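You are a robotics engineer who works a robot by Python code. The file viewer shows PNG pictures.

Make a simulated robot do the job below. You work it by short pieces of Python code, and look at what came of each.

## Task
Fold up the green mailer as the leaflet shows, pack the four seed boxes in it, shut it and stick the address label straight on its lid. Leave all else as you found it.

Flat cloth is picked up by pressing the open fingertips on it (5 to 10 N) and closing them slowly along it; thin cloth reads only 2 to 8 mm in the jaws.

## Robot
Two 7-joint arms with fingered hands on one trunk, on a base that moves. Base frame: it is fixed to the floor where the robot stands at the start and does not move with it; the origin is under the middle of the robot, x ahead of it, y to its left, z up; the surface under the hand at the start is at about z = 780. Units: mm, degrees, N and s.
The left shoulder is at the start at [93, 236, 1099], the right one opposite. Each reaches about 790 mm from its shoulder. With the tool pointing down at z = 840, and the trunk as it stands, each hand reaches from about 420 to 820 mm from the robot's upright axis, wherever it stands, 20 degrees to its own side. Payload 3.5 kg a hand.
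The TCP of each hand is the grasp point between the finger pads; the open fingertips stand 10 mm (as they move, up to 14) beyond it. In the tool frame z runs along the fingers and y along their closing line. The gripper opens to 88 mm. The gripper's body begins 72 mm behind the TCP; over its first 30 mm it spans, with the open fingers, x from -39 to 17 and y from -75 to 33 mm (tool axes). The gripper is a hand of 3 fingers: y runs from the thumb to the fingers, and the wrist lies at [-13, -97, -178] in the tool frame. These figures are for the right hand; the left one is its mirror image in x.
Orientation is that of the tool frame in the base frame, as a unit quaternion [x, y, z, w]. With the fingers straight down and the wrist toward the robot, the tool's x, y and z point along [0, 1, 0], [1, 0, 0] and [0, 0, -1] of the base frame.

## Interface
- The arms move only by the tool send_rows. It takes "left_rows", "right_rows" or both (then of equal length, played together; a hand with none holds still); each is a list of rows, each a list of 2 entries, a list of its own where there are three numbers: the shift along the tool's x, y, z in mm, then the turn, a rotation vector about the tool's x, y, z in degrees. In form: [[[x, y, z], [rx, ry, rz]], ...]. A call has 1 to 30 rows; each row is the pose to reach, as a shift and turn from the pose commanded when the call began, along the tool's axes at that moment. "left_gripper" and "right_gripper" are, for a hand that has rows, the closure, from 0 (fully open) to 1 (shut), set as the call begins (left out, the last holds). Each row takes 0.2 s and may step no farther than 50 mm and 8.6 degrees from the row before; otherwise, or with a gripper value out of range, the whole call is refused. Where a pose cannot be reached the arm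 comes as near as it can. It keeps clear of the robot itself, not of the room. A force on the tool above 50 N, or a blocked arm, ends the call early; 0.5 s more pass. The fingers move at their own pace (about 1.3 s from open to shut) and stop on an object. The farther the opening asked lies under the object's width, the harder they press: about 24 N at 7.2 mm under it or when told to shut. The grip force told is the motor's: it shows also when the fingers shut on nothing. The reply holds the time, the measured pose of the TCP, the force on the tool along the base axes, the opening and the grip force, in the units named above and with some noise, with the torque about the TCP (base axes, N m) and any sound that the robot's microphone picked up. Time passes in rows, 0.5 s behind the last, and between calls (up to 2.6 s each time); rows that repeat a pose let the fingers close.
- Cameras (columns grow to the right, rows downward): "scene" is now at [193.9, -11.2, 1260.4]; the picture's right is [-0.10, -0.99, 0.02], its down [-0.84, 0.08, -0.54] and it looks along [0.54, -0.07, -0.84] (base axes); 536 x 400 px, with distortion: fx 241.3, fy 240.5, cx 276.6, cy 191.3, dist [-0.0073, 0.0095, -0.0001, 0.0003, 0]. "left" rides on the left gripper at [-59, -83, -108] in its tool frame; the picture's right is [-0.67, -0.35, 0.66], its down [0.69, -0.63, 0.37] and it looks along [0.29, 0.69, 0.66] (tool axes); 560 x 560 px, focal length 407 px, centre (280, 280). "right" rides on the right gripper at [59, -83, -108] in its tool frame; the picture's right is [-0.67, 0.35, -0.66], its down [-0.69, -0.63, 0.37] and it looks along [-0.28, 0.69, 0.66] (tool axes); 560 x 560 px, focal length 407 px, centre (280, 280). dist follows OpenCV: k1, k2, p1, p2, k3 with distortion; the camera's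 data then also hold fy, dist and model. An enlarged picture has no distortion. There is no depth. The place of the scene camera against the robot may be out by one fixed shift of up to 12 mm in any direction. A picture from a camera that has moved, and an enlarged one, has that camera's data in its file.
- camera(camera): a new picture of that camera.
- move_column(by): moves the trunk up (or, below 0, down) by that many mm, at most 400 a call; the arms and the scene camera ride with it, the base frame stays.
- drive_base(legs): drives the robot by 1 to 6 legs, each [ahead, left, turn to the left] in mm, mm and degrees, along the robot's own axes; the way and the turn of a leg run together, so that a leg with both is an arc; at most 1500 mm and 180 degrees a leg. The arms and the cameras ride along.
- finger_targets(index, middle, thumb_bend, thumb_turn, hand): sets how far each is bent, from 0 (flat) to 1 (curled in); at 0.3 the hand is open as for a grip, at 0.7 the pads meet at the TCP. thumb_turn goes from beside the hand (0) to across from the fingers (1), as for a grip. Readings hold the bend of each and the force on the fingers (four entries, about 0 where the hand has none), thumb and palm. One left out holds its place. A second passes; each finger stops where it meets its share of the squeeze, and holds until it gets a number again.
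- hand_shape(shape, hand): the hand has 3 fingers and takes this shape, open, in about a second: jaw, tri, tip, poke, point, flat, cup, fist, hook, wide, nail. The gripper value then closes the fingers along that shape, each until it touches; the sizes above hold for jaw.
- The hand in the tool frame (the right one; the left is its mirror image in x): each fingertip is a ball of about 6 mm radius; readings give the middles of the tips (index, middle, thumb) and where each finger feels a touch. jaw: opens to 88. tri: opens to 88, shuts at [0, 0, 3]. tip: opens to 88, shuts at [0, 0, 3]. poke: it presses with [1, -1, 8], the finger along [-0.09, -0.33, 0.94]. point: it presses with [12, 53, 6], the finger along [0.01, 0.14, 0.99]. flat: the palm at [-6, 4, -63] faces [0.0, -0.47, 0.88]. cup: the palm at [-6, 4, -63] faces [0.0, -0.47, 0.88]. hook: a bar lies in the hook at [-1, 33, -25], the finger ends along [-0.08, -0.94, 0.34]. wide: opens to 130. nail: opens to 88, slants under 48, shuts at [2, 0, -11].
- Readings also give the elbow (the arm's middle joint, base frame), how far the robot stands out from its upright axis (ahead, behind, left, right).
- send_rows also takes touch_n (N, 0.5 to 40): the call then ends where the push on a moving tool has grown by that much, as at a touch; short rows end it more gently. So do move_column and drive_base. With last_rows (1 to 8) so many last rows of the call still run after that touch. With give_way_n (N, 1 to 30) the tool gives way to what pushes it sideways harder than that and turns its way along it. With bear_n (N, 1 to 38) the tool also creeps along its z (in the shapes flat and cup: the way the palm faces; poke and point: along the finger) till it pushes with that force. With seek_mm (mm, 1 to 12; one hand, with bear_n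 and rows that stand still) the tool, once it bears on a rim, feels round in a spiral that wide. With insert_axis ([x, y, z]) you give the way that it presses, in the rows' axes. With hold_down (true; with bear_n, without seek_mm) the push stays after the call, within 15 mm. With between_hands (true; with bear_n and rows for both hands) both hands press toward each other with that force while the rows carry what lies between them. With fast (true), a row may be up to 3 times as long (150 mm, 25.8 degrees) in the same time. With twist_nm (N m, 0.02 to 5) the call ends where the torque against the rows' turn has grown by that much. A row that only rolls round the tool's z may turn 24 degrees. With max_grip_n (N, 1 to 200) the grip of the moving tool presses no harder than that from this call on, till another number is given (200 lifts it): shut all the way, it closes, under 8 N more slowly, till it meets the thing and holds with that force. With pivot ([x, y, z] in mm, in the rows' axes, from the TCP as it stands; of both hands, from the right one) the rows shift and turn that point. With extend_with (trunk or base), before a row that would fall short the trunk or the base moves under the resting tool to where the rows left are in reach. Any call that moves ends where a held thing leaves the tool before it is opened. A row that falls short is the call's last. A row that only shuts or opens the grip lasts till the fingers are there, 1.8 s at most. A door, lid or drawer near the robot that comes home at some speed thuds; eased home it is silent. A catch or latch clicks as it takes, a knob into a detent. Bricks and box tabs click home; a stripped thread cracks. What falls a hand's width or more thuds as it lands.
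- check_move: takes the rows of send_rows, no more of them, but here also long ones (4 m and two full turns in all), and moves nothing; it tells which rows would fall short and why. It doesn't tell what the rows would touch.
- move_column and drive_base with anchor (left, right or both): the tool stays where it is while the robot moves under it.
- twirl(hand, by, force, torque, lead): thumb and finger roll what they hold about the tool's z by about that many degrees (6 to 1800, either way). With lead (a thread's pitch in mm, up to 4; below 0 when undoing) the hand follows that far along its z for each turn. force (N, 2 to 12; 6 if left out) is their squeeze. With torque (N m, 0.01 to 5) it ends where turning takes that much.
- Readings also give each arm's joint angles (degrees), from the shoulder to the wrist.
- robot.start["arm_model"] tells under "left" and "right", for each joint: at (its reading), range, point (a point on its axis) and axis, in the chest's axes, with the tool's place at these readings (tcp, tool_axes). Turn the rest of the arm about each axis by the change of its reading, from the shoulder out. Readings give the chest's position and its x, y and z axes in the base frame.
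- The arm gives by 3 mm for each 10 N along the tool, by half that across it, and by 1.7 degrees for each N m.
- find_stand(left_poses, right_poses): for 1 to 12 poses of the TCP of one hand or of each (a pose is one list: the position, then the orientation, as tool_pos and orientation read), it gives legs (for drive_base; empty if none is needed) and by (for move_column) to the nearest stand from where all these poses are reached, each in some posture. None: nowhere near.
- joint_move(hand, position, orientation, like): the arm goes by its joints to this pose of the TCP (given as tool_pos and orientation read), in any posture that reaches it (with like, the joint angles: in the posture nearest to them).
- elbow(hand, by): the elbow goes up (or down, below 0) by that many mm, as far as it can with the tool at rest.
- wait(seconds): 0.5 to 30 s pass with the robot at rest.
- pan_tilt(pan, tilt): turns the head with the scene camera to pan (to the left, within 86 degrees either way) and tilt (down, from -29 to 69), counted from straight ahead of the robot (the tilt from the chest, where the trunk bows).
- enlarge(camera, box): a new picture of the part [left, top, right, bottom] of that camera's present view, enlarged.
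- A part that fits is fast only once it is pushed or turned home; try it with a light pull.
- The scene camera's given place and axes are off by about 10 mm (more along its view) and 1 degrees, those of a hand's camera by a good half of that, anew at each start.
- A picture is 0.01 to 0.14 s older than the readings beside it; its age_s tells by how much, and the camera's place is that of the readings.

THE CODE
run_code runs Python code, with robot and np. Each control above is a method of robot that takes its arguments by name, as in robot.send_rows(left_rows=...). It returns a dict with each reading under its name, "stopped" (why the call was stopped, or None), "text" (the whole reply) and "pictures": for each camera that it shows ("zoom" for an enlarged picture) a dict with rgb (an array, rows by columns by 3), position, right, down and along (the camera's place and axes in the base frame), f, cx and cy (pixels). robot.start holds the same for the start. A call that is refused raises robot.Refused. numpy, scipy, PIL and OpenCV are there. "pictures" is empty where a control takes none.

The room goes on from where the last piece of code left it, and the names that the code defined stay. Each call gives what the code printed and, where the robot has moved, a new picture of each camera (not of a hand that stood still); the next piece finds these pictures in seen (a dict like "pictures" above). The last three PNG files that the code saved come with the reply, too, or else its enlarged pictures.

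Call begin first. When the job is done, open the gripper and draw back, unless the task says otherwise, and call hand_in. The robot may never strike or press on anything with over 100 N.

Request:
begin()

```text
The code runs in /workdir/runs/start0.
time_s: 0.0
left_tool_pos: [541.2, 145.5, 1018.7]
left_orientation: [0.707, 0.707, 0.0, -0.001]
left_wrist_force: [-0.4, 0.0, 0.2]
left_wrist_torque: [-0.04, 0.01, 0.01]
left_finger_gap: 87.5
left_grip_force: 0.0
left_shape: jaw
left_bend: [0.3, 0.3, 0.3, 0.97]
left_finger forces: [0.0, 0.1, 0.0, 0.1, 0.0, 0.0]
left_fingertips: [[-5.8, 49.8, 2.6], [9.1, 49.9, 1.9], [0.1, -50.5, -0.1]]
left_joint angles: [80.1, 53.9, -38.3, 113.8, 102.4, -127.1, 108.2]
left_elbow: [346.7, 400.5, 1076.9]
right_tool_pos: [528.5, -242.1, 993.4]
right_orientation: [0.707, 0.707, 0.0, -0.001]
right_wrist_force: [0.7, 0.1, 0.6]
right_wrist_torque: [-0.01, 0.0, 0.0]
right_finger_gap: 87.5
right_grip_force: 0.0
right_shape: jaw
right_bend: [0.3, 0.3, 0.3, 0.97]
right_finger forces: [0.0, 0.0, 0.0, 0.0, 0.1, 0.0]
right_fingertips: [[5.4, 49.7, 2.3], [-8.5, 49.2, 3.0], [-0.4, -49.9, 1.3]]
right_joint angles: [84.4, 81.7, -56.9, 120.3, -137.6, 90.6, -144.5]
right_elbow: [256.2, -484.4, 1144.6]
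trunk travel left (down, up): [-175.0, 280.0]
robot x, y, heading: [-1.0, 0.9, -0.0]
stands out: [605.0, 261.0, 472.0, 550.0]
chest position: [35.8, -1.1, 1094.2]
chest axes: [[0.978, 0.0001, -0.2087], [0.0, 1.0, 0.0004], [0.2087, -0.0004, 0.978]]
head pan, tilt: [-6.1, 45.1]
at 0 s; pictures: scene, right, left
```

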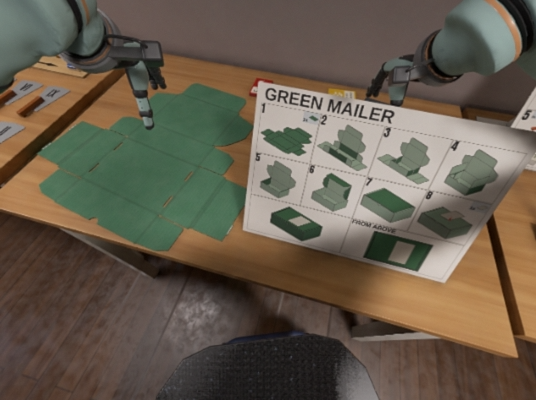

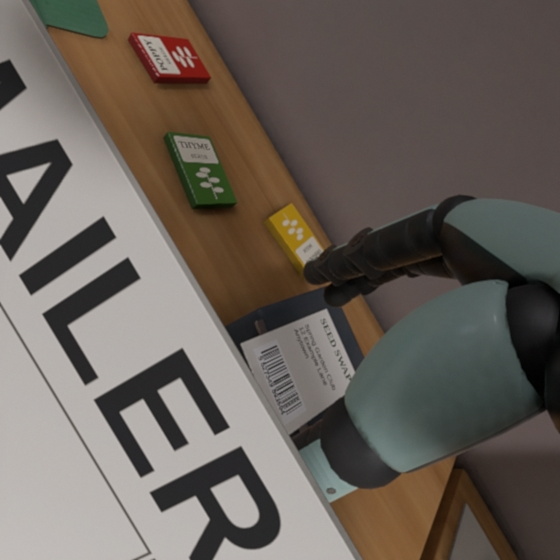

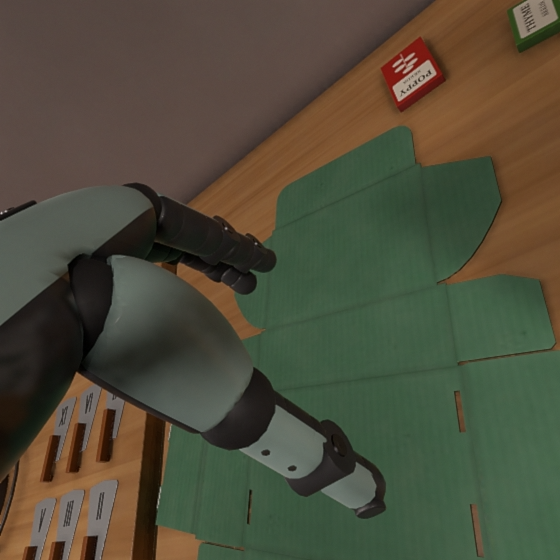

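```python
from PIL import Image
import numpy as np
def save(p,name): Image.fromarray(p['rgb'] if isinstance(p,dict) else p).save(name)
r=robot.enlarge(camera='scene',box=[240,80,400,200]); save(r['pictures']['zoom'],'a.png'); print(r['pictures']['zoom']['rgb'].shape)
r=robot.enlarge(camera='scene',box=[370,100,530,220]); save(r['pictures']['zoom'],'b.png')
r=robot.enlarge(camera='scene',box=[240,150,480,290]); save(r['pictures']['zoom'],'c.png')
print(robot.start.keys())
print(robot.start['arm_model'])
print({k:v for k,v in r['pictures']['zoom'].items() if k!='rgb'})
```

```text
(396, 536, 3)
dict_keys(['stopped', 'text', 'time_s', 'left_tool_pos', 'left_orientation', 'left_wrist_force', 'left_wrist_torque', 'left_finger_gap', 'left_grip_force', 'left_shape', 'left_bend', 'left_finger forces', 'left_fingertips', 'left_joint angles', 'left_elbow', 'right_tool_pos', 'right_orientation', 'right_wrist_force', 'right_wrist_torque', 'right_finger_gap', 'right_grip_force', 'right_shape', 'right_bend', 'right_finger forces', 'right_fingertips', 'right_joint angles', 'right_elbow', 'trunk travel left (down, up)', 'robot x, y, heading', 'stands out', 'chest position', 'chest axes', 'head pan, tilt', 'pictures', 'arm_model'])
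{'left': {'at': [80.12, 53.88, -38.32, 113.79, 102.4, -127.11, 108.24], 'range': [[-66.0, 170.0], [-23.0, 147.0], [-147.0, 147.0], [2.0, 144.0], [-164.0, 164.0], [-164.0, 164.0], [-172.0, 172.0]], 'point': [[35.6, 173.5, 0.5], [55.2, 236.0, 16.3], [126.5, 291.2, 20.6], [307.4, 400.3, 46.1], [346.5, 328.7, 96.5], [373.1, 159.0, 187.5], [414.7, 159.0, 151.6]], 'axis': [[0.0011, -0.9555, -0.2951], [0.1679, -0.2908, 0.942], [-0.7898, -0.6115, -0.048], [0.3588, -0.3971, -0.8448], [-0.1366, 0.8729, -0.4684], [-0.916, 0.2707, -0.2961], [-0.7572, 0.0003, 0.6532]], 'slides': [False, False, False, False, False, False, False], 'tcp': [505.4, 146.2, 34.2], 'tool_axes': [[-0.0001, 1.0, -0.0006], [0.9774, 0.0003, 0.2116], [0.2116, -0.0006, -0.9774]]}, 'right': {'at': [84.43, 81.68, -56.87, 120.34, -137.59, 90.64, -144.53], 'range': [[-66.0, 170.0], [-23.0, 147.0], [-147.0, 147.0], [2.0, 144.0], [-164.0, 164.0], [-164.0, 164.0], [-172.0, 172.0]], 'point': [[35.6, -172.6, 0.6], [55.3, -234.6, 17.9], [93.9, -313.6, 38.6], [207.3, -484.0, 96.8], [273.4, -420.1, 124.3], [366.3, -253.1, 159.8], [407.9, -253.1, 123.9]], 'axis': [[-0.0012, -0.9552, 0.2959], [-0.0934, -0.2945, -0.9511], [0.4277, -0.8745, 0.2288], [-0.4132, 0.036, 0.9099], [0.4778, 0.8592, 0.183], [0.0504, 0.7048, -0.7076], [0.757, -0.0004, -0.6534]], 'slides': [False, False, False, False, False, False, False], 'tcp': [498.6, -240.5, 6.5], 'tool_axes': [[0.0001, 1.0, -0.0006], [0.9774, 0.0001, 0.2114], [0.2114, -0.0006, -0.9774]]}}
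{'position': array([ 193.9,  -11.2, 1260.4]), 'right': array([-0.1038, -0.9944,  0.0217]), 'down': array([-0.8364,  0.0755, -0.5428]), 'along': array([ 0.5381, -0.0745, -0.8396]), 'f': 539.0, 'cx': 81.7, 'cy': 133.3, 'age_s': 0.043}
at 0 s; pictures: a.png, b.png, c.png
```

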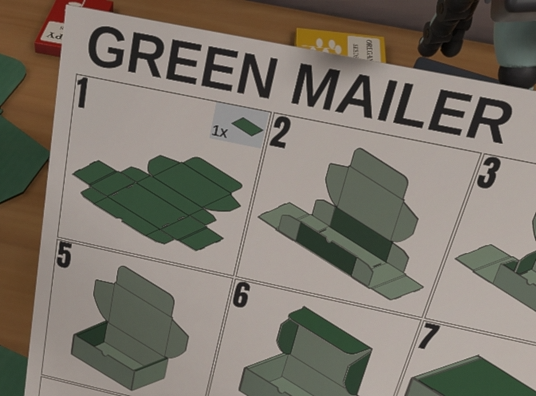

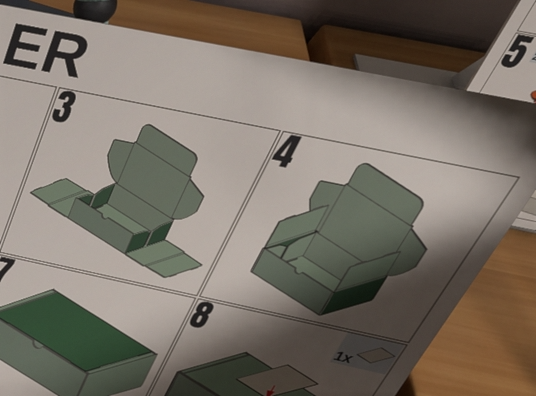

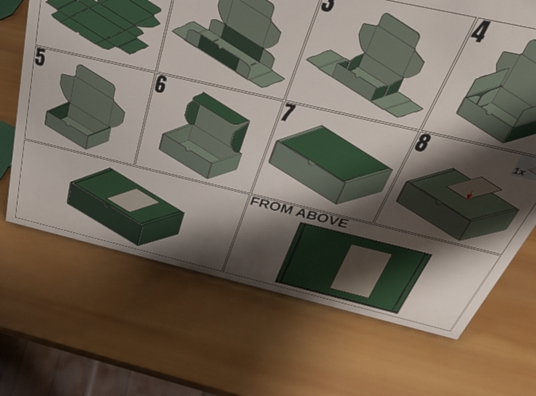

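```python
def z(box,cam='scene'):
    return robot.enlarge(camera=cam,box=box)['pictures']['zoom']
def montage(ims,cols):
    h=max(i.shape[0] for i in ims); w=max(i.shape[1] for i in ims)
    rows=(len(ims)+cols-1)//cols
    M=np.zeros((rows*h,cols*w,3),np.uint8)
    for k,i in enumerate(ims):
        M[(k//cols)*h:(k//cols)*h+i.shape[0],(k%cols)*w:(k%cols)*w+i.shape[1]]=i
    return M
ims=[z(b)['rgb'] for b in ([245,105,335,172],[305,112,395,179],[362,122,452,189],[430,135,520,202])]
save(montage(ims,2),'a.png')
ims=[z(b)['rgb'] for b in ([240,148,330,215],[290,158,380,225],[345,170,435,237],[405,185,495,252])]
save(montage(ims,2),'b.png')
ims=[z(b)['rgb'] for b in ([250,190,340,257],[350,212,440,279])]
save(montage(ims,2),'c.png')
```

```text
at 0 s; pictures: a.png, b.png, c.png
```

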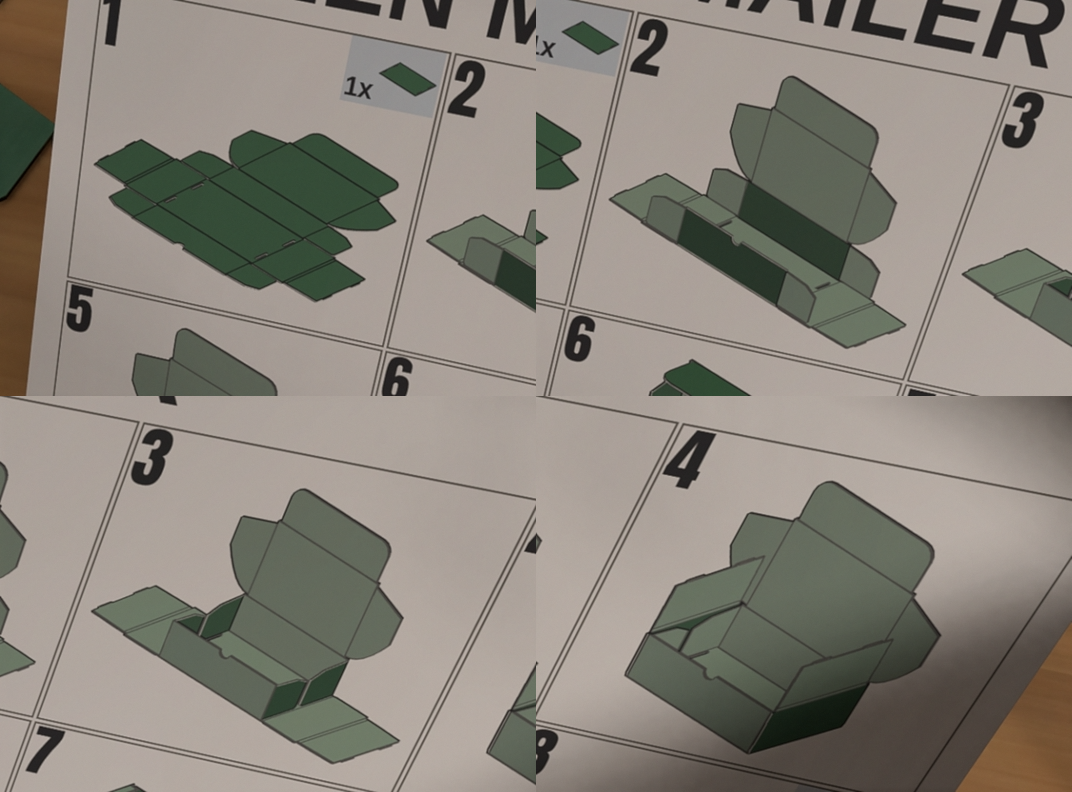

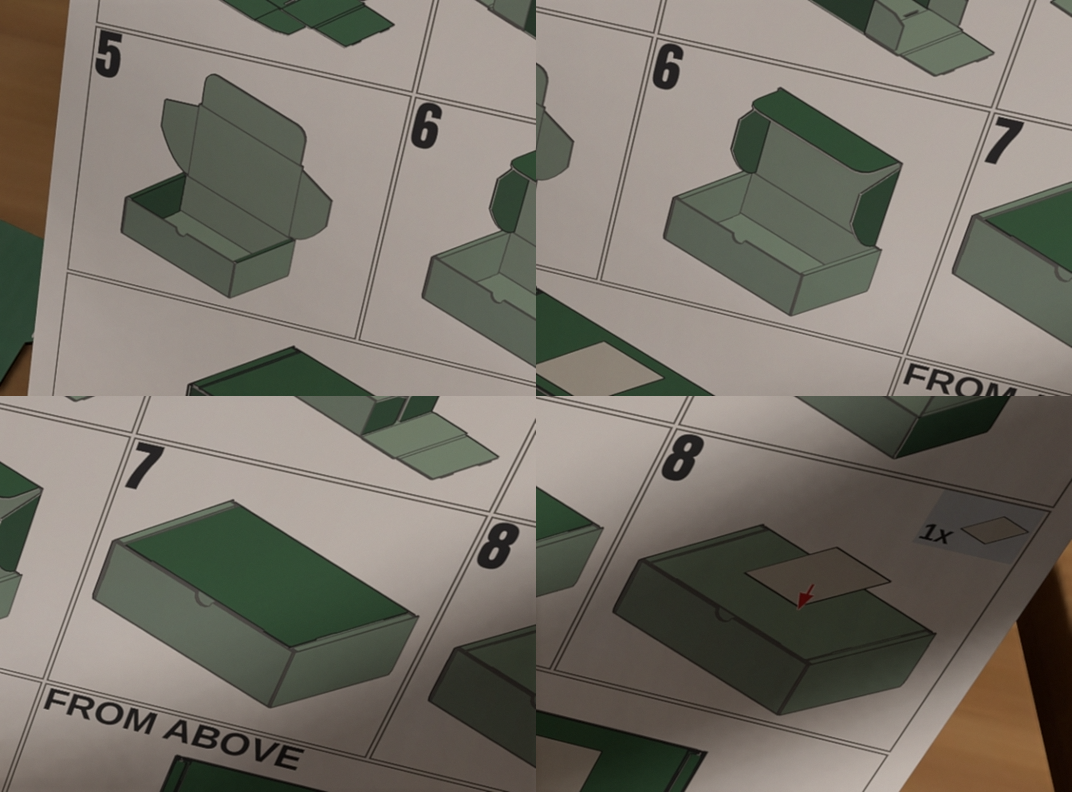

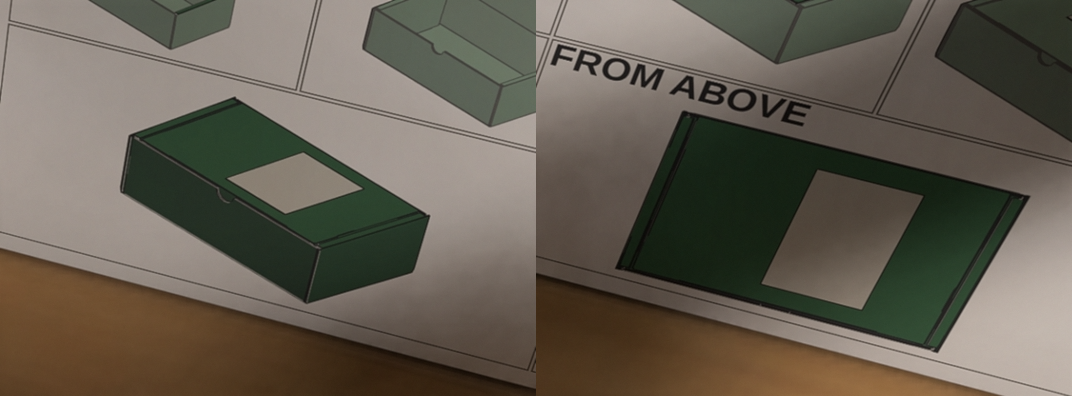

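```python
import cv2
from scipy.spatial.transform import Rotation as R
S={}
def upd(r):
    for k,v in r.items():
        if k not in('pictures',): S[k]=v
    return r
upd(robot.start)
def ray(p,u,v):
    if 'dist' in p and p['dist'] is not None:
        K=np.array([[p['f'],0,p['cx']],[0,p.get('fy',p['f']),p['cy']],[0,0,1]])
        x,y=cv2.undistortPoints(np.array([[[u,v]]],float),K,np.array(p['dist'],float))[0,0]
    else:
        x,y=(u-p['cx'])/p['f'],(v-p['cy'])/p['f']
    d=x*np.array(p['right'])+y*np.array(p['down'])+np.array(p['along'])
    return np.array(p['position'],float),d/np.linalg.norm(d)
def onz(p,u,v,zz=780):
    o,d=ray(p,u,v); return o+d*(zz-o[2])/d[2]
def proj(p,P):
    P=np.atleast_2d(P)-np.array(p['position'])
    c=np.stack([P@np.array(p['right']),P@np.array(p['down']),P@np.array(p['along'])],1)
    x=c[:,0]/c[:,2]; y=c[:,1]/c[:,2]
    if 'dist' in p and p['dist'] is not None:
        k1,k2,p1,p2,k3=p['dist']; r2=x*x+y*y; f=1+k1*r2+k2*r2*r2+k3*r2**3
        x,y=x*f+2*p1*x*y+p2*(r2+2*x*x), y*f+p1*(r2+2*y*y)+2*p2*x*y
    return np.stack([x*p['f']+p['cx'],y*p.get('fy',p['f'])+p['cy']],1)
p0=robot.start['pictures']['scene']
print({k:v for k,v in p0.items() if k!='rgb'})
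for uv in [(0,211),(517,357),(170,251),(40,185),(38,153),(222,240),(245,100),(190,84),(243,231),(445,282),(260,88),(341,93)]:
    print(uv,onz(p0,*uv).round())
ims=[]
for pan,tilt in [(35,45),(-45,45),(70,30),(-80,30)]:
    upd(robot.pan_tilt(pan=pan,tilt=tilt)); ims.append(robot.camera(camera='scene')['pictures']['scene']['rgb'])
save(montage(ims,2),'a.png')
upd(robot.pan_tilt(pan=10,tilt=45))
```

```text
{'position': array([ 193.9,  -11.2, 1260.4]), 'right': array([-0.1038, -0.9944,  0.0217]), 'down': array([-0.8364,  0.0755, -0.5428]), 'along': array([ 0.5381, -0.0745, -0.8396]), 'f': 241.3, 'cx': 276.6, 'cy': 191.3, 'fy': 240.5, 'dist': array([-0.0073,  0.0095, -0.0001,  0.0003,  0.    ]), 'model': 'radial', 'age_s': 0.043}
(0, 211) [505. 552. 780.]
(517, 357) [ 139. -417.  780.]
(170, 251) [377. 176. 780.]
(40, 185) [569. 498. 780.]
(38, 153) [674. 544. 780.]
(222, 240) [391.  72. 780.]
(245, 100) [850.   9. 780.]
(190, 84) [948. 187. 780.]
(243, 231) [407.  28. 780.]
(445, 282) [ 264. -357.  780.]
(260, 88) [909. -42. 780.]
(341, 93) [ 863. -303.  780.]
at 11 s; pictures: scene, a.png
```

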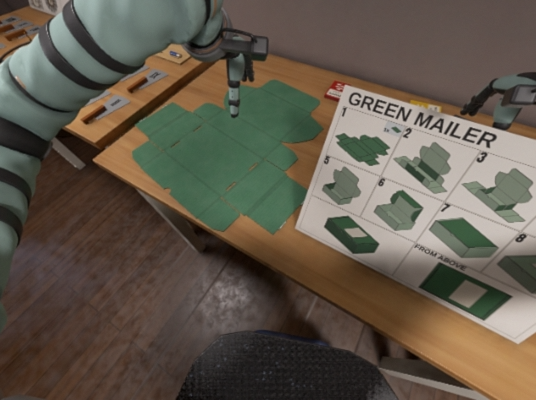

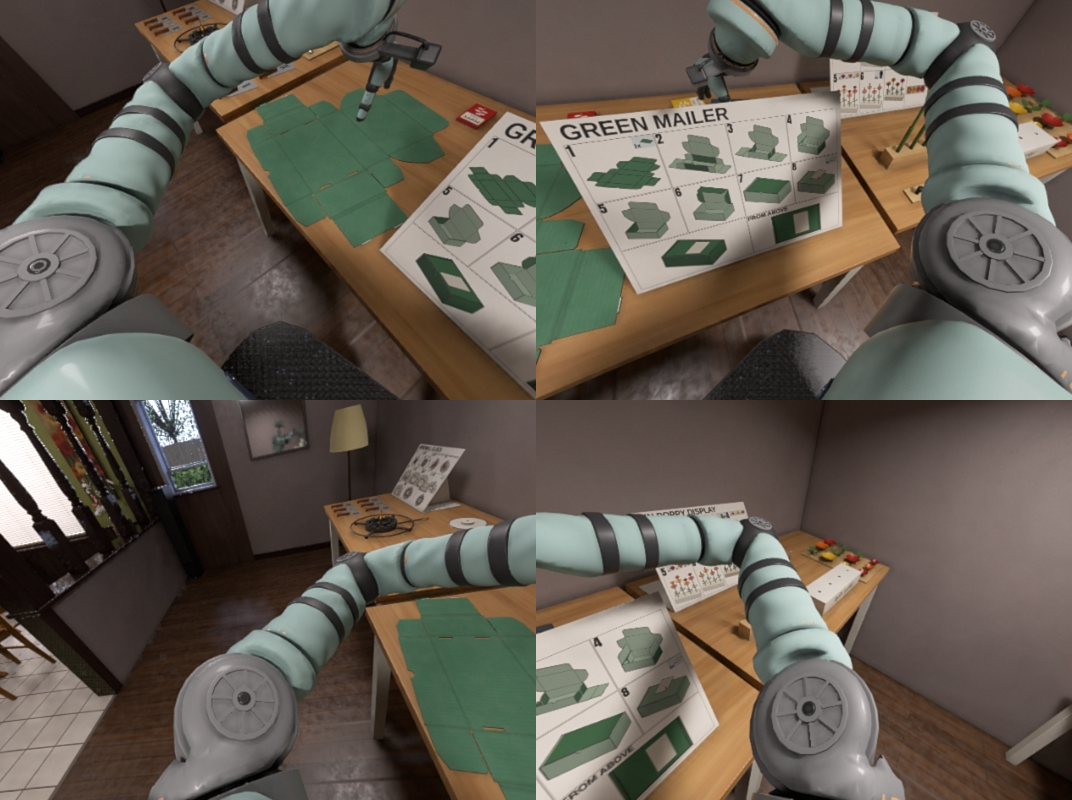

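```python
r=upd(robot.move_column(by=250)); print(r['text'])
upd(robot.pan_tilt(pan=10,tilt=52))
```

```text
time_s: 14.1
left_tool_pos: [542.7, 146.2, 1267.4]
left_orientation: [0.707, 0.707, -0.001, -0.003]
left_wrist_force: [1.1, -0.7, 0.6]
left_wrist_torque: [0.0, 0.01, 0.0]
left_finger_gap: 87.5
left_grip_force: 0.0
left_shape: jaw
left_bend: [0.3, 0.3, 0.3, 0.97]
left_finger forces: [0.0, 0.0, 0.0, 0.0, 0.1, 0.0]
left_fingertips: [[-5.8, 49.8, 2.6], [9.1, 49.9, 1.9], [0.1, -50.5, -0.1]]
left_joint angles: [82.6, 54.0, -60.9, 98.9, 93.9, -99.2, 92.2]
left_elbow: [286.2, 395.5, 1393.8]
right_tool_pos: [529.8, -240.8, 1242.1]
right_orientation: [0.707, 0.707, -0.003, -0.001]
right_wrist_force: [0.4, 0.3, 0.3]
right_wrist_torque: [0.0, 0.02, 0.0]
right_finger_gap: 87.6
right_grip_force: 0.1
right_shape: jaw
right_bend: [0.3, 0.3, 0.3, 0.97]
right_finger forces: [0.0, 0.0, 0.0, 0.1, 0.0, 0.0]
right_fingertips: [[5.4, 49.7, 2.3], [-8.5, 49.2, 3.0], [-0.4, -49.9, 1.3]]
right_joint angles: [83.7, 71.7, -73.1, 105.0, -132.5, 79.1, -144.8]
right_elbow: [230.5, -458.5, 1421.5]
trunk travel left (down, up): [-425.0, 30.0]
robot x, y, heading: [-1.0, 0.9, -0.0]
stands out: [606.0, 262.0, 461.0, 528.0]
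chest position: [-24.0, -0.2, 1350.3]
chest axes: [[1.0, 0.0, -0.0062], [0.0, 1.0, 0.0003], [0.0062, -0.0003, 1.0]]
head pan, tilt: [9.9, 45.1]
at 15 s; pictures: scene, right, left
```

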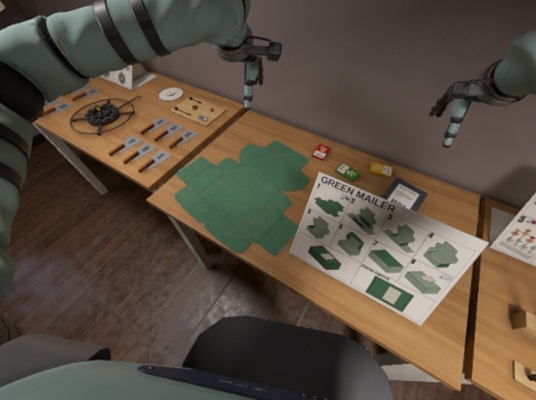

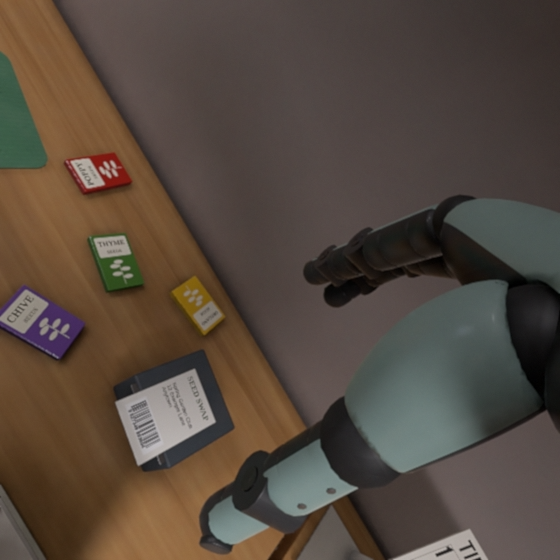

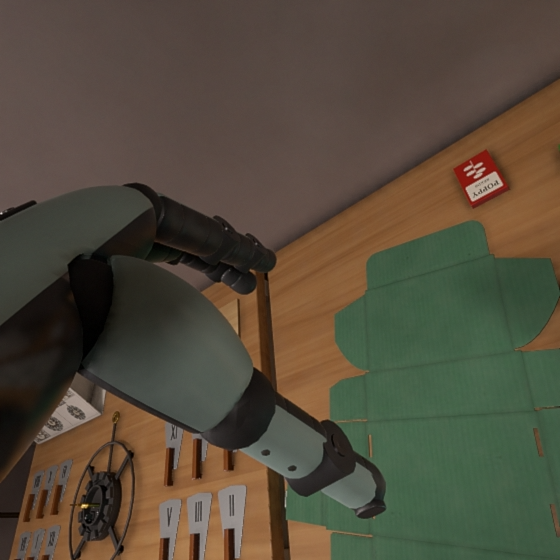

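```python
p=z([140,120,330,265]); save(p,'a.png'); pA=p
p=z([300,130,440,230]); save(p,'b.png'); pB=p
ps=seen['scene']
for uv in [(147,199),(460,390),(248,110),(481,196)]:
    print(uv,onz(ps,*uv).round())
```

```text
(147, 199) [535. 603. 780.]
(460, 390) [ 140. -420.  780.]
(248, 110) [1174.  364.  780.]
(481, 196) [ 772. -667.  780.]
at 15 s; pictures: a.png, b.png
```

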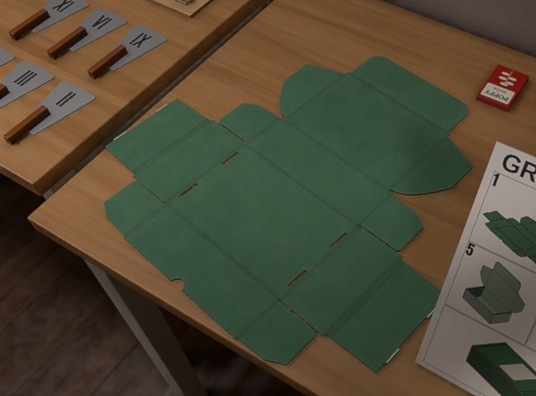

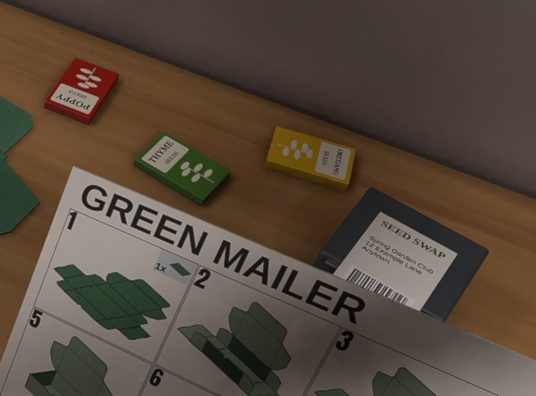

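```python
TH=np.radians(-21.1)
U=np.array([np.cos(TH),np.sin(TH),0]); V=np.array([-np.sin(TH),np.cos(TH),0]); Z=np.array([0,0,1.])
def T2B(u,v,zz): return u*U+v*V+zz*Z
def B2T(P): P=np.array(P); return np.array([P@U,P@V,P[2]])
def ortho(p,u0,u1,v0,v1,zz=780,s=1.5,grid=50,fr=None):
    fr=fr or T2B
    us=np.arange(u1,u0,-1/s); vs=np.arange(v1,v0,-1/s)
    UU,VV=np.meshgrid(us,vs,indexing='ij')
    o=fr(0,0,zz); eu=fr(1,0,zz)-o; ev=fr(0,1,zz)-o
    P=o+UU.reshape(-1,1)*eu+VV.reshape(-1,1)*ev
    q=proj(p,P).astype(np.float32)
    im=cv2.remap(p['rgb'],q[:,0].reshape(UU.shape),q[:,1].reshape(UU.shape),cv2.INTER_CUBIC)
    im=np.clip((im/255.)**0.7*255,0,255).astype(np.uint8).copy()
    if grid:
        ov=im.copy()
        for u in np.arange(np.ceil(u0/grid)*grid,u1,grid):
            y=int(round((u1-u)*s)); cv2.line(ov,(0,y),(im.shape[1],y),(255,255,0),1); cv2.putText(im,str(int(u)),(2,y-2),0,0.4,(255,255,255),1); cv2.putText(ov,str(int(u)),(2,y-2),0,0.4,(255,255,255),1)
        for v in np.arange(np.ceil(v0/grid)*grid,v1,grid):
            x=int(round((v1-v)*s)); cv2.line(ov,(x,0),(x,im.shape[0]),(255,255,0),1); cv2.putText(im,str(int(v)),(x+2,12),0,0.4,(255,255,255),1); cv2.putText(ov,str(int(v)),(x+2,12),0,0.4,(255,255,255),1)
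        im=cv2.addWeighted(im,0.75,ov,0.25,0)
    return im
save(ortho(pA,250,900,130,800,s=1.5),'a.png')
save(ortho(seen['right'],450,950,-250,350,s=1.5),'b.png')
save(ortho(seen['scene'],200,1000,-400,850,s=0.9,grid=100),'c.png')
```

```text
at 15 s; pictures: a.png, b.png, c.png
```

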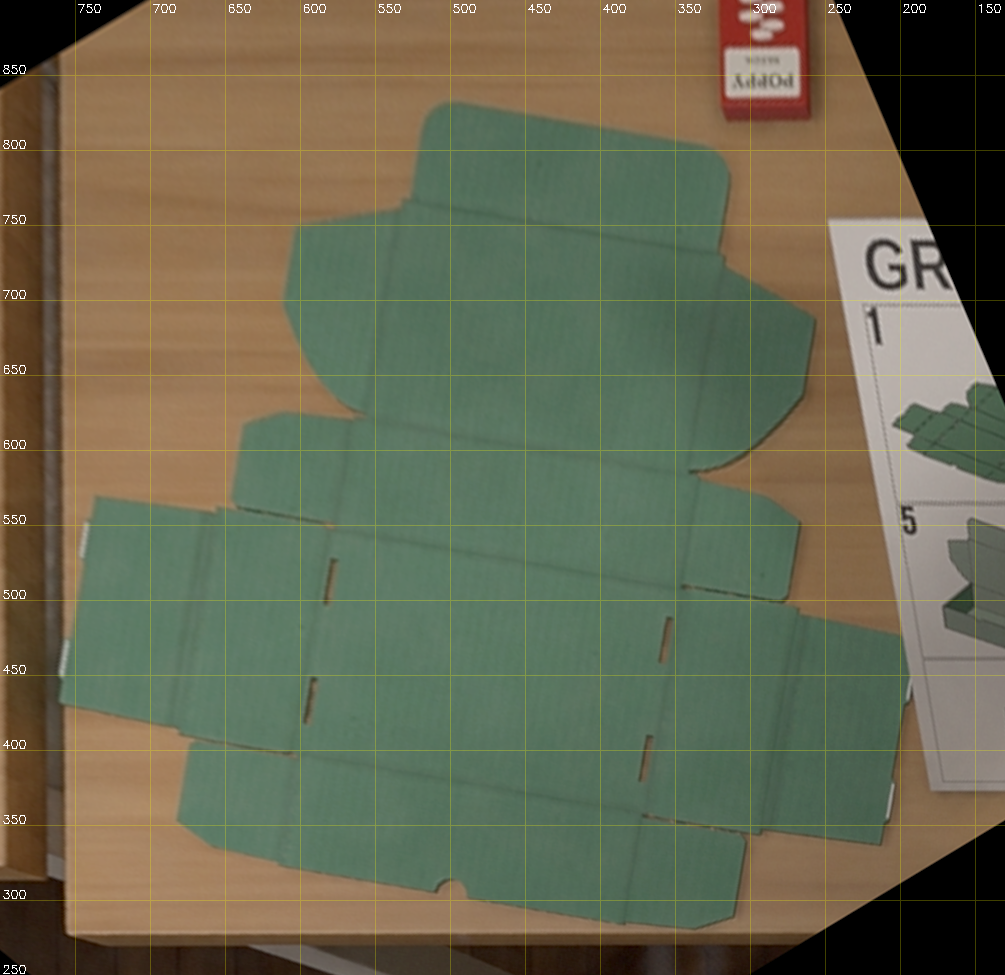

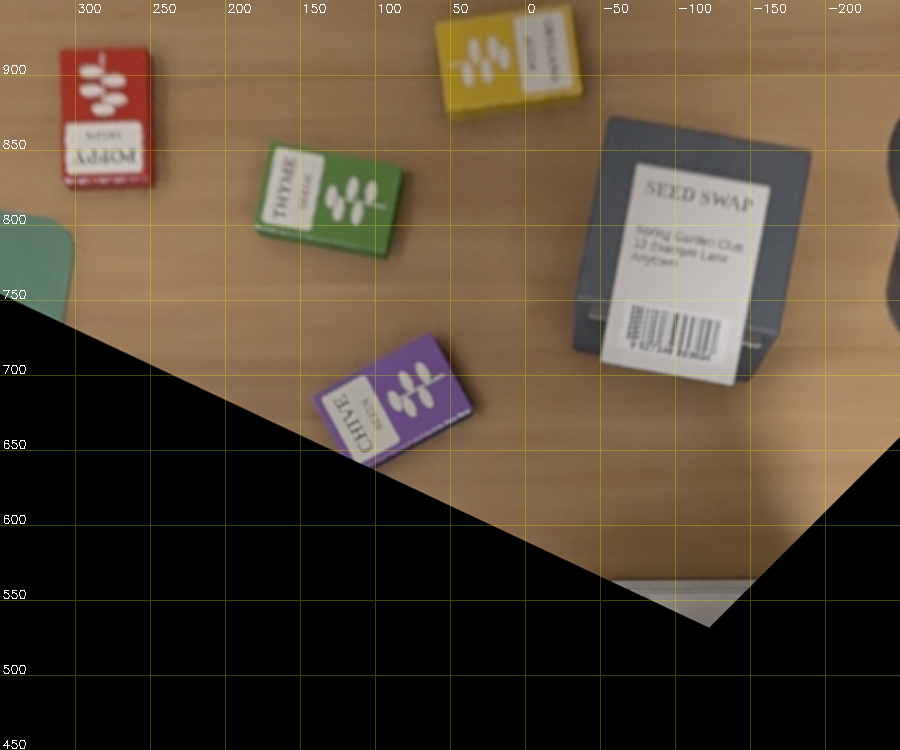

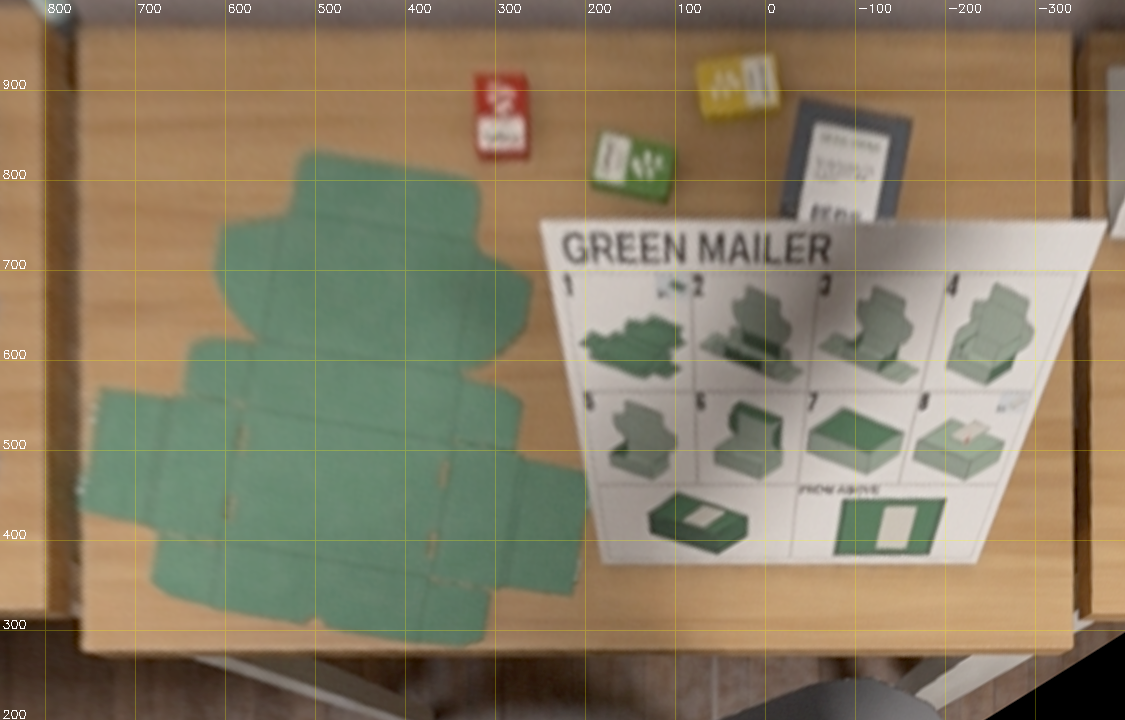

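```python
def tri(obs):
    A=np.zeros((3,3)); b=np.zeros(3)
    for p,u,v in obs:
        o,d=ray(p,u,v); M=np.eye(3)-np.outer(d,d); A+=M; b+=M@o
    X=np.linalg.solve(A,b)
    return X,[float(np.linalg.norm(proj(p,X)[0]-[u,v]).round(1)) for p,u,v in obs]
for a,b in [((265,82),(319,172)),((243,231),(290,253))]:
    X,e=tri([(p0,*a),(seen['scene'],*b)]); print(B2T(X).round(),e)
def pose(h): return np.array(S[h+'_tool_pos'],float),R.from_quat(S[h+'_orientation'])
def base():
    x,y,hd=S['robot x, y, heading']; return B2T([x,y,0])[:2],hd-np.degrees(TH)
def drive_to(u,v,hd=0,**kw):
    x,y,h0=S['robot x, y, heading']; P=T2B(u,v,0)[:2]-[x,y]
    h1=np.degrees(TH)+hd
    legs=[]
    if abs(h1-h0)>0.7: legs.append([0,0,float(h1-h0)]); a=np.radians(h1)
    else: a=np.radians(h0)
    legs.append([float(P@[np.cos(a),np.sin(a)]),float(P@[-np.sin(a),np.cos(a)]),0])
    r=upd(robot.drive_base(legs=legs,**kw)); print('drive',r['stopped'],base()); return r
r=upd(robot.drive_base(legs=[[-100,0,0]]))
r=drive_to(-150,475)
upd(robot.pan_tilt(pan=0,tilt=50)); print(r['text'])
```

```text
[ 535.  175. 1024.] [4.1, 2.4]
[382. 180. 753.] [0.9, 0.6]
drive None (array([-150.20981397,  472.61190398]), np.float64(-0.09999999999999787))
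time_s: 21.7
left_tool_pos: [587.6, 438.3, 1268.9]
left_orientation: [0.825, 0.566, 0.0, -0.002]
left_wrist_force: [0.0, -0.1, -0.8]
left_wrist_torque: [0.01, 0.02, 0.01]
left_finger_gap: 87.5
left_grip_force: 0.1
left_shape: jaw
left_bend: [0.3, 0.3, 0.3, 0.97]
left_finger forces: [0.1, 0.1, 0.1, 0.0, 0.1, 0.0]
left_fingertips: [[-5.8, 49.8, 2.6], [9.1, 49.9, 1.9], [0.1, -50.5, -0.1]]
left_joint angles: [82.8, 54.2, -60.9, 99.0, 94.2, -99.4, 92.3]
left_elbow: [438.0, 759.8, 1396.4]
right_tool_pos: [435.6, 81.3, 1244.1]
right_orientation: [0.825, 0.566, -0.001, -0.001]
right_wrist_force: [-0.1, -0.1, -0.1]
right_wrist_torque: [-0.01, 0.01, 0.0]
right_finger_gap: 87.6
right_grip_force: 0.1
right_shape: jaw
right_bend: [0.3, 0.3, 0.3, 0.97]
right_finger forces: [0.0, 0.1, 0.0, 0.0, 0.0, 0.0]
right_fingertips: [[5.4, 49.7, 2.3], [-8.5, 49.2, 3.0], [-0.4, -49.9, 1.3]]
right_joint angles: [83.9, 72.0, -73.0, 105.3, -132.4, 79.3, -144.8]
right_elbow: [77.6, -13.5, 1420.8]
trunk travel left (down, up): [-424.0, 31.0]
robot x, y, heading: [30.0, 495.0, -21.2]
stands out: [604.0, 244.0, 462.0, 528.0]
chest position: [5.9, 506.4, 1350.3]
chest axes: [[0.9327, -0.3605, -0.0056], [0.3605, 0.9328, -0.0006], [0.0054, -0.0014, 1.0]]
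head pan, tilt: [10.0, 52.0]
at 23 s; pictures: scene, right, left
```

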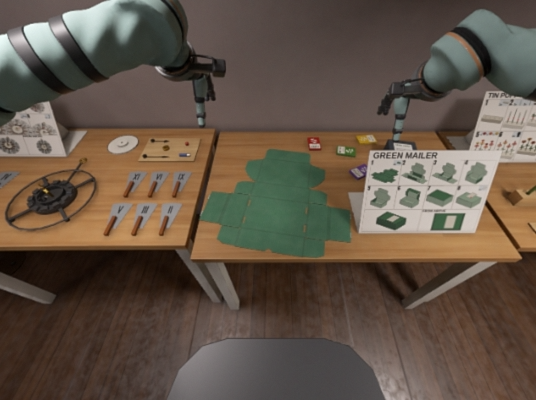

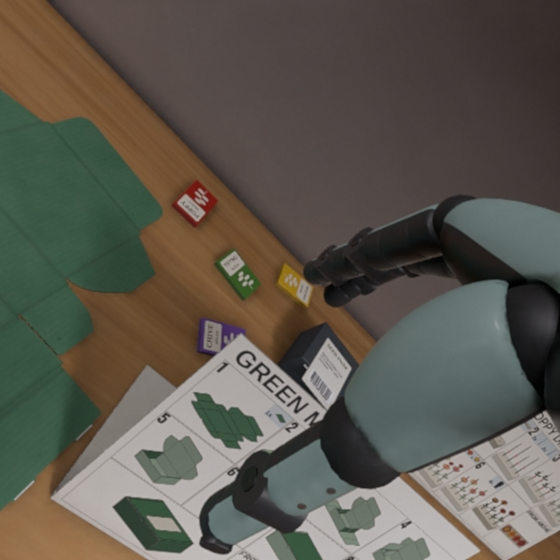

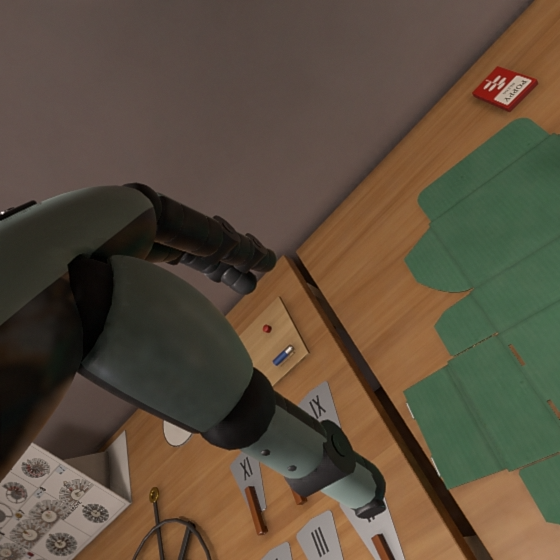

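```python
from scipy.spatial.transform import Slerp
RT=R.from_matrix(np.stack([U,V,Z],1))   # T->base
R0=R.from_matrix(np.array([[0,1,0],[1,0,0],[0,0,-1.]]))
def ori(yaw=0,pitch=0,roll=0):
    # in T frame; pitch>0 tilts fingers forward (toward tool y side), roll>0 tilts fingers to the left
    return R.from_euler('z',yaw,degrees=True)*R.from_euler('x',roll,degrees=True)*R.from_euler('y',-pitch,degrees=True)*R0
def tp(h):
    p,r=pose(h); return B2T(p),RT.inv()*r
def interp(p0,r0,wps,step=40,astep=7.5):
    out=[]
    for w in wps:
        p1,r1=np.array(w[0],float),w[1]
        if r1 is None: r1=r0
        n=max(1,int(np.ceil(np.linalg.norm(p1-p0)/step)),int(np.ceil(np.degrees((r0.inv()*r1).magnitude())/astep)))
        dv=(r0.inv()*r1).as_rotvec()
        for i in range(1,n+1): out.append((p0+(p1-p0)*i/n,r0*R.from_rotvec(dv*i/n)))
        p0,r0=p1,r1
    return out
def torows(p0,r0,ps):
    return [[[float(x) for x in r0.inv().apply(p-p0)],[float(x) for x in (r0.inv()*r).as_rotvec(degrees=True)]] for p,r in ps]
CMD={'left':None,'right':None}
def cur(h):
    p,r=tp(h)
    return p,r
def brief(r,hs=('left','right')):
    for h in hs:
        p,rr=tp(h); F=B2T(S[h+'_wrist_force'])
        print(h,'p',p.round(1),'z',rr.apply([0,0,1]).round(2),'y',rr.apply([0,1,0]).round(2),'F',F.round(1),'gap',S[h+'_finger_gap'],'ff',S[h+'_finger forces'],'elb',B2T(S[h+'_elbow']).round())
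    if r.get('stopped'): print('STOPPED',r['stopped'])
    known=set(robot.start.keys())
    for k in r:
        if k not in known: print('  ',k,':',r[k])
def move(L=None,Rr=None,step=40,astep=7.5,hold=0,quiet=False,lg=None,rg=None,**kw):
    # L,Rr: lists of (pos,rot) in T frame
    tr={}
    for h,w in(('left',L),('right',Rr)):
        if w is not None:
            if not isinstance(w,list): w=[w]
            tr[h]=interp(*cur(h),w,step,astep)
    n=max(len(t) for t in tr.values())
    for h in tr:
        t=tr[h]
        if len(t)<n: t=t+[t[-1]]*(n-len(t))
        tr[h]=t+[t[-1]]*hold
    n+=hold
    for i in range(0,n,30):
        a=dict(kw)
        for h in tr:
            a[h+'_rows']=torows(*cur(h),tr[h][i:i+30])
        if lg is not None: a['left_gripper']=lg
        if rg is not None: a['right_gripper']=rg
        r=upd(robot.send_rows(**a))
        if r['stopped']: break
    if not quiet or r['stopped']: brief(r,tuple(tr))
    return r
def go(h,w,g=None,**kw):
    return move(L=w,lg=g,**kw) if h=='left' else move(Rr=w,rg=g,**kw)
def chk(h,w):
    if not isinstance(w,list): w=[w]
    ps=[(np.array(a,float),b) for a,b in w]
    r=robot.check_move(**{h+'_rows':torows(*cur(h),ps)}); print(r['text']); return r
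r=move(L=((420,660,1260),ori()),Rr=((400,340,1245),ori()))
r=upd(robot.move_column(by=-200)); brief(r)
upd(robot.pan_tilt(pan=0,tilt=45));
```

```text
left p [ 418.2  662.5 1261.8] z [-0.  0. -1.] y [ 1. -0. -0.] F [ 0.2 -0.  -0.2] gap 87.5 ff [0.0, 0.0, 0.0, 0.0, 0.0, 0.1] elb [ 128.  881. 1383.]
right p [ 397.9  341.6 1245.8] z [ 0.  0. -1.] y [ 1. -0.  0.] F [ 0.2 -1.   0.2] gap 87.6 ff [0.0, 0.0, 0.0, 0.1, 0.0, 0.1] elb [ 135.   89. 1427.]
   left joints allow a turn about the tool's z of : [110.0, -100.0]
   right joints allow a turn about the tool's z of : [120.0, -30.0]
left p [ 417.7  659.8 1062. ] z [ 0.  0. -1.] y [1. 0. 0.] F [-0.4  0.1 -0.8] gap 87.5 ff [0.0, 0.0, 0.0, 0.0, 0.0, 0.0] elb [ 153.  905. 1191.]
right p [ 397.6  343.2 1047.3] z [ 0. -0. -1.] y [ 1. -0.  0.] F [-0.5  0.1 -0.7] gap 87.6 ff [0.0, 0.0, 0.0, 0.1, 0.1, 0.1] elb [ 160.   79. 1259.]
at 29 s; pictures: scene, right, left
```

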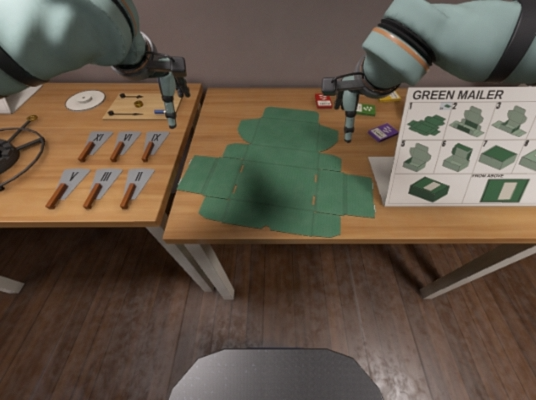

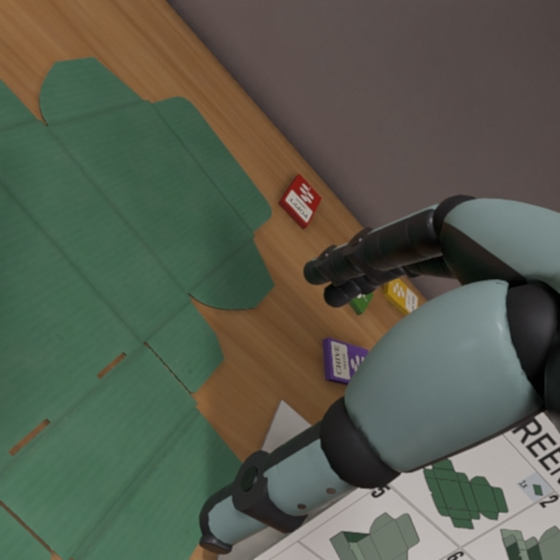

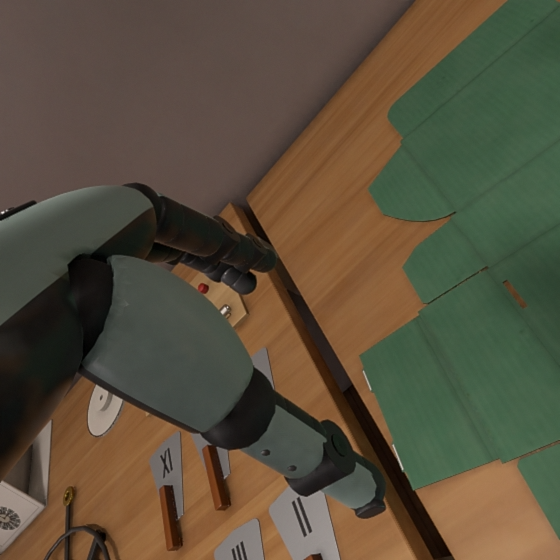

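```python
ims=[z([340,330,480,470],'left')['rgb'],z([400,190,540,330],'left')['rgb'],z([130,270,270,410],'right')['rgb'],z([0,410,140,550],'right')['rgb']]
save(montage(ims,2),'a.png')
p=z([165,95,395,250]); 
save(ortho(p,250,900,130,800,s=1.5),'b.png')
save(np.hstack([ortho(seen['left'],350,850,450,800,s=1.5),ortho(seen['right'],350,850,150,550,s=1.5)]),'c.png')
```

```text
at 29 s; pictures: a.png, b.png, c.png
```

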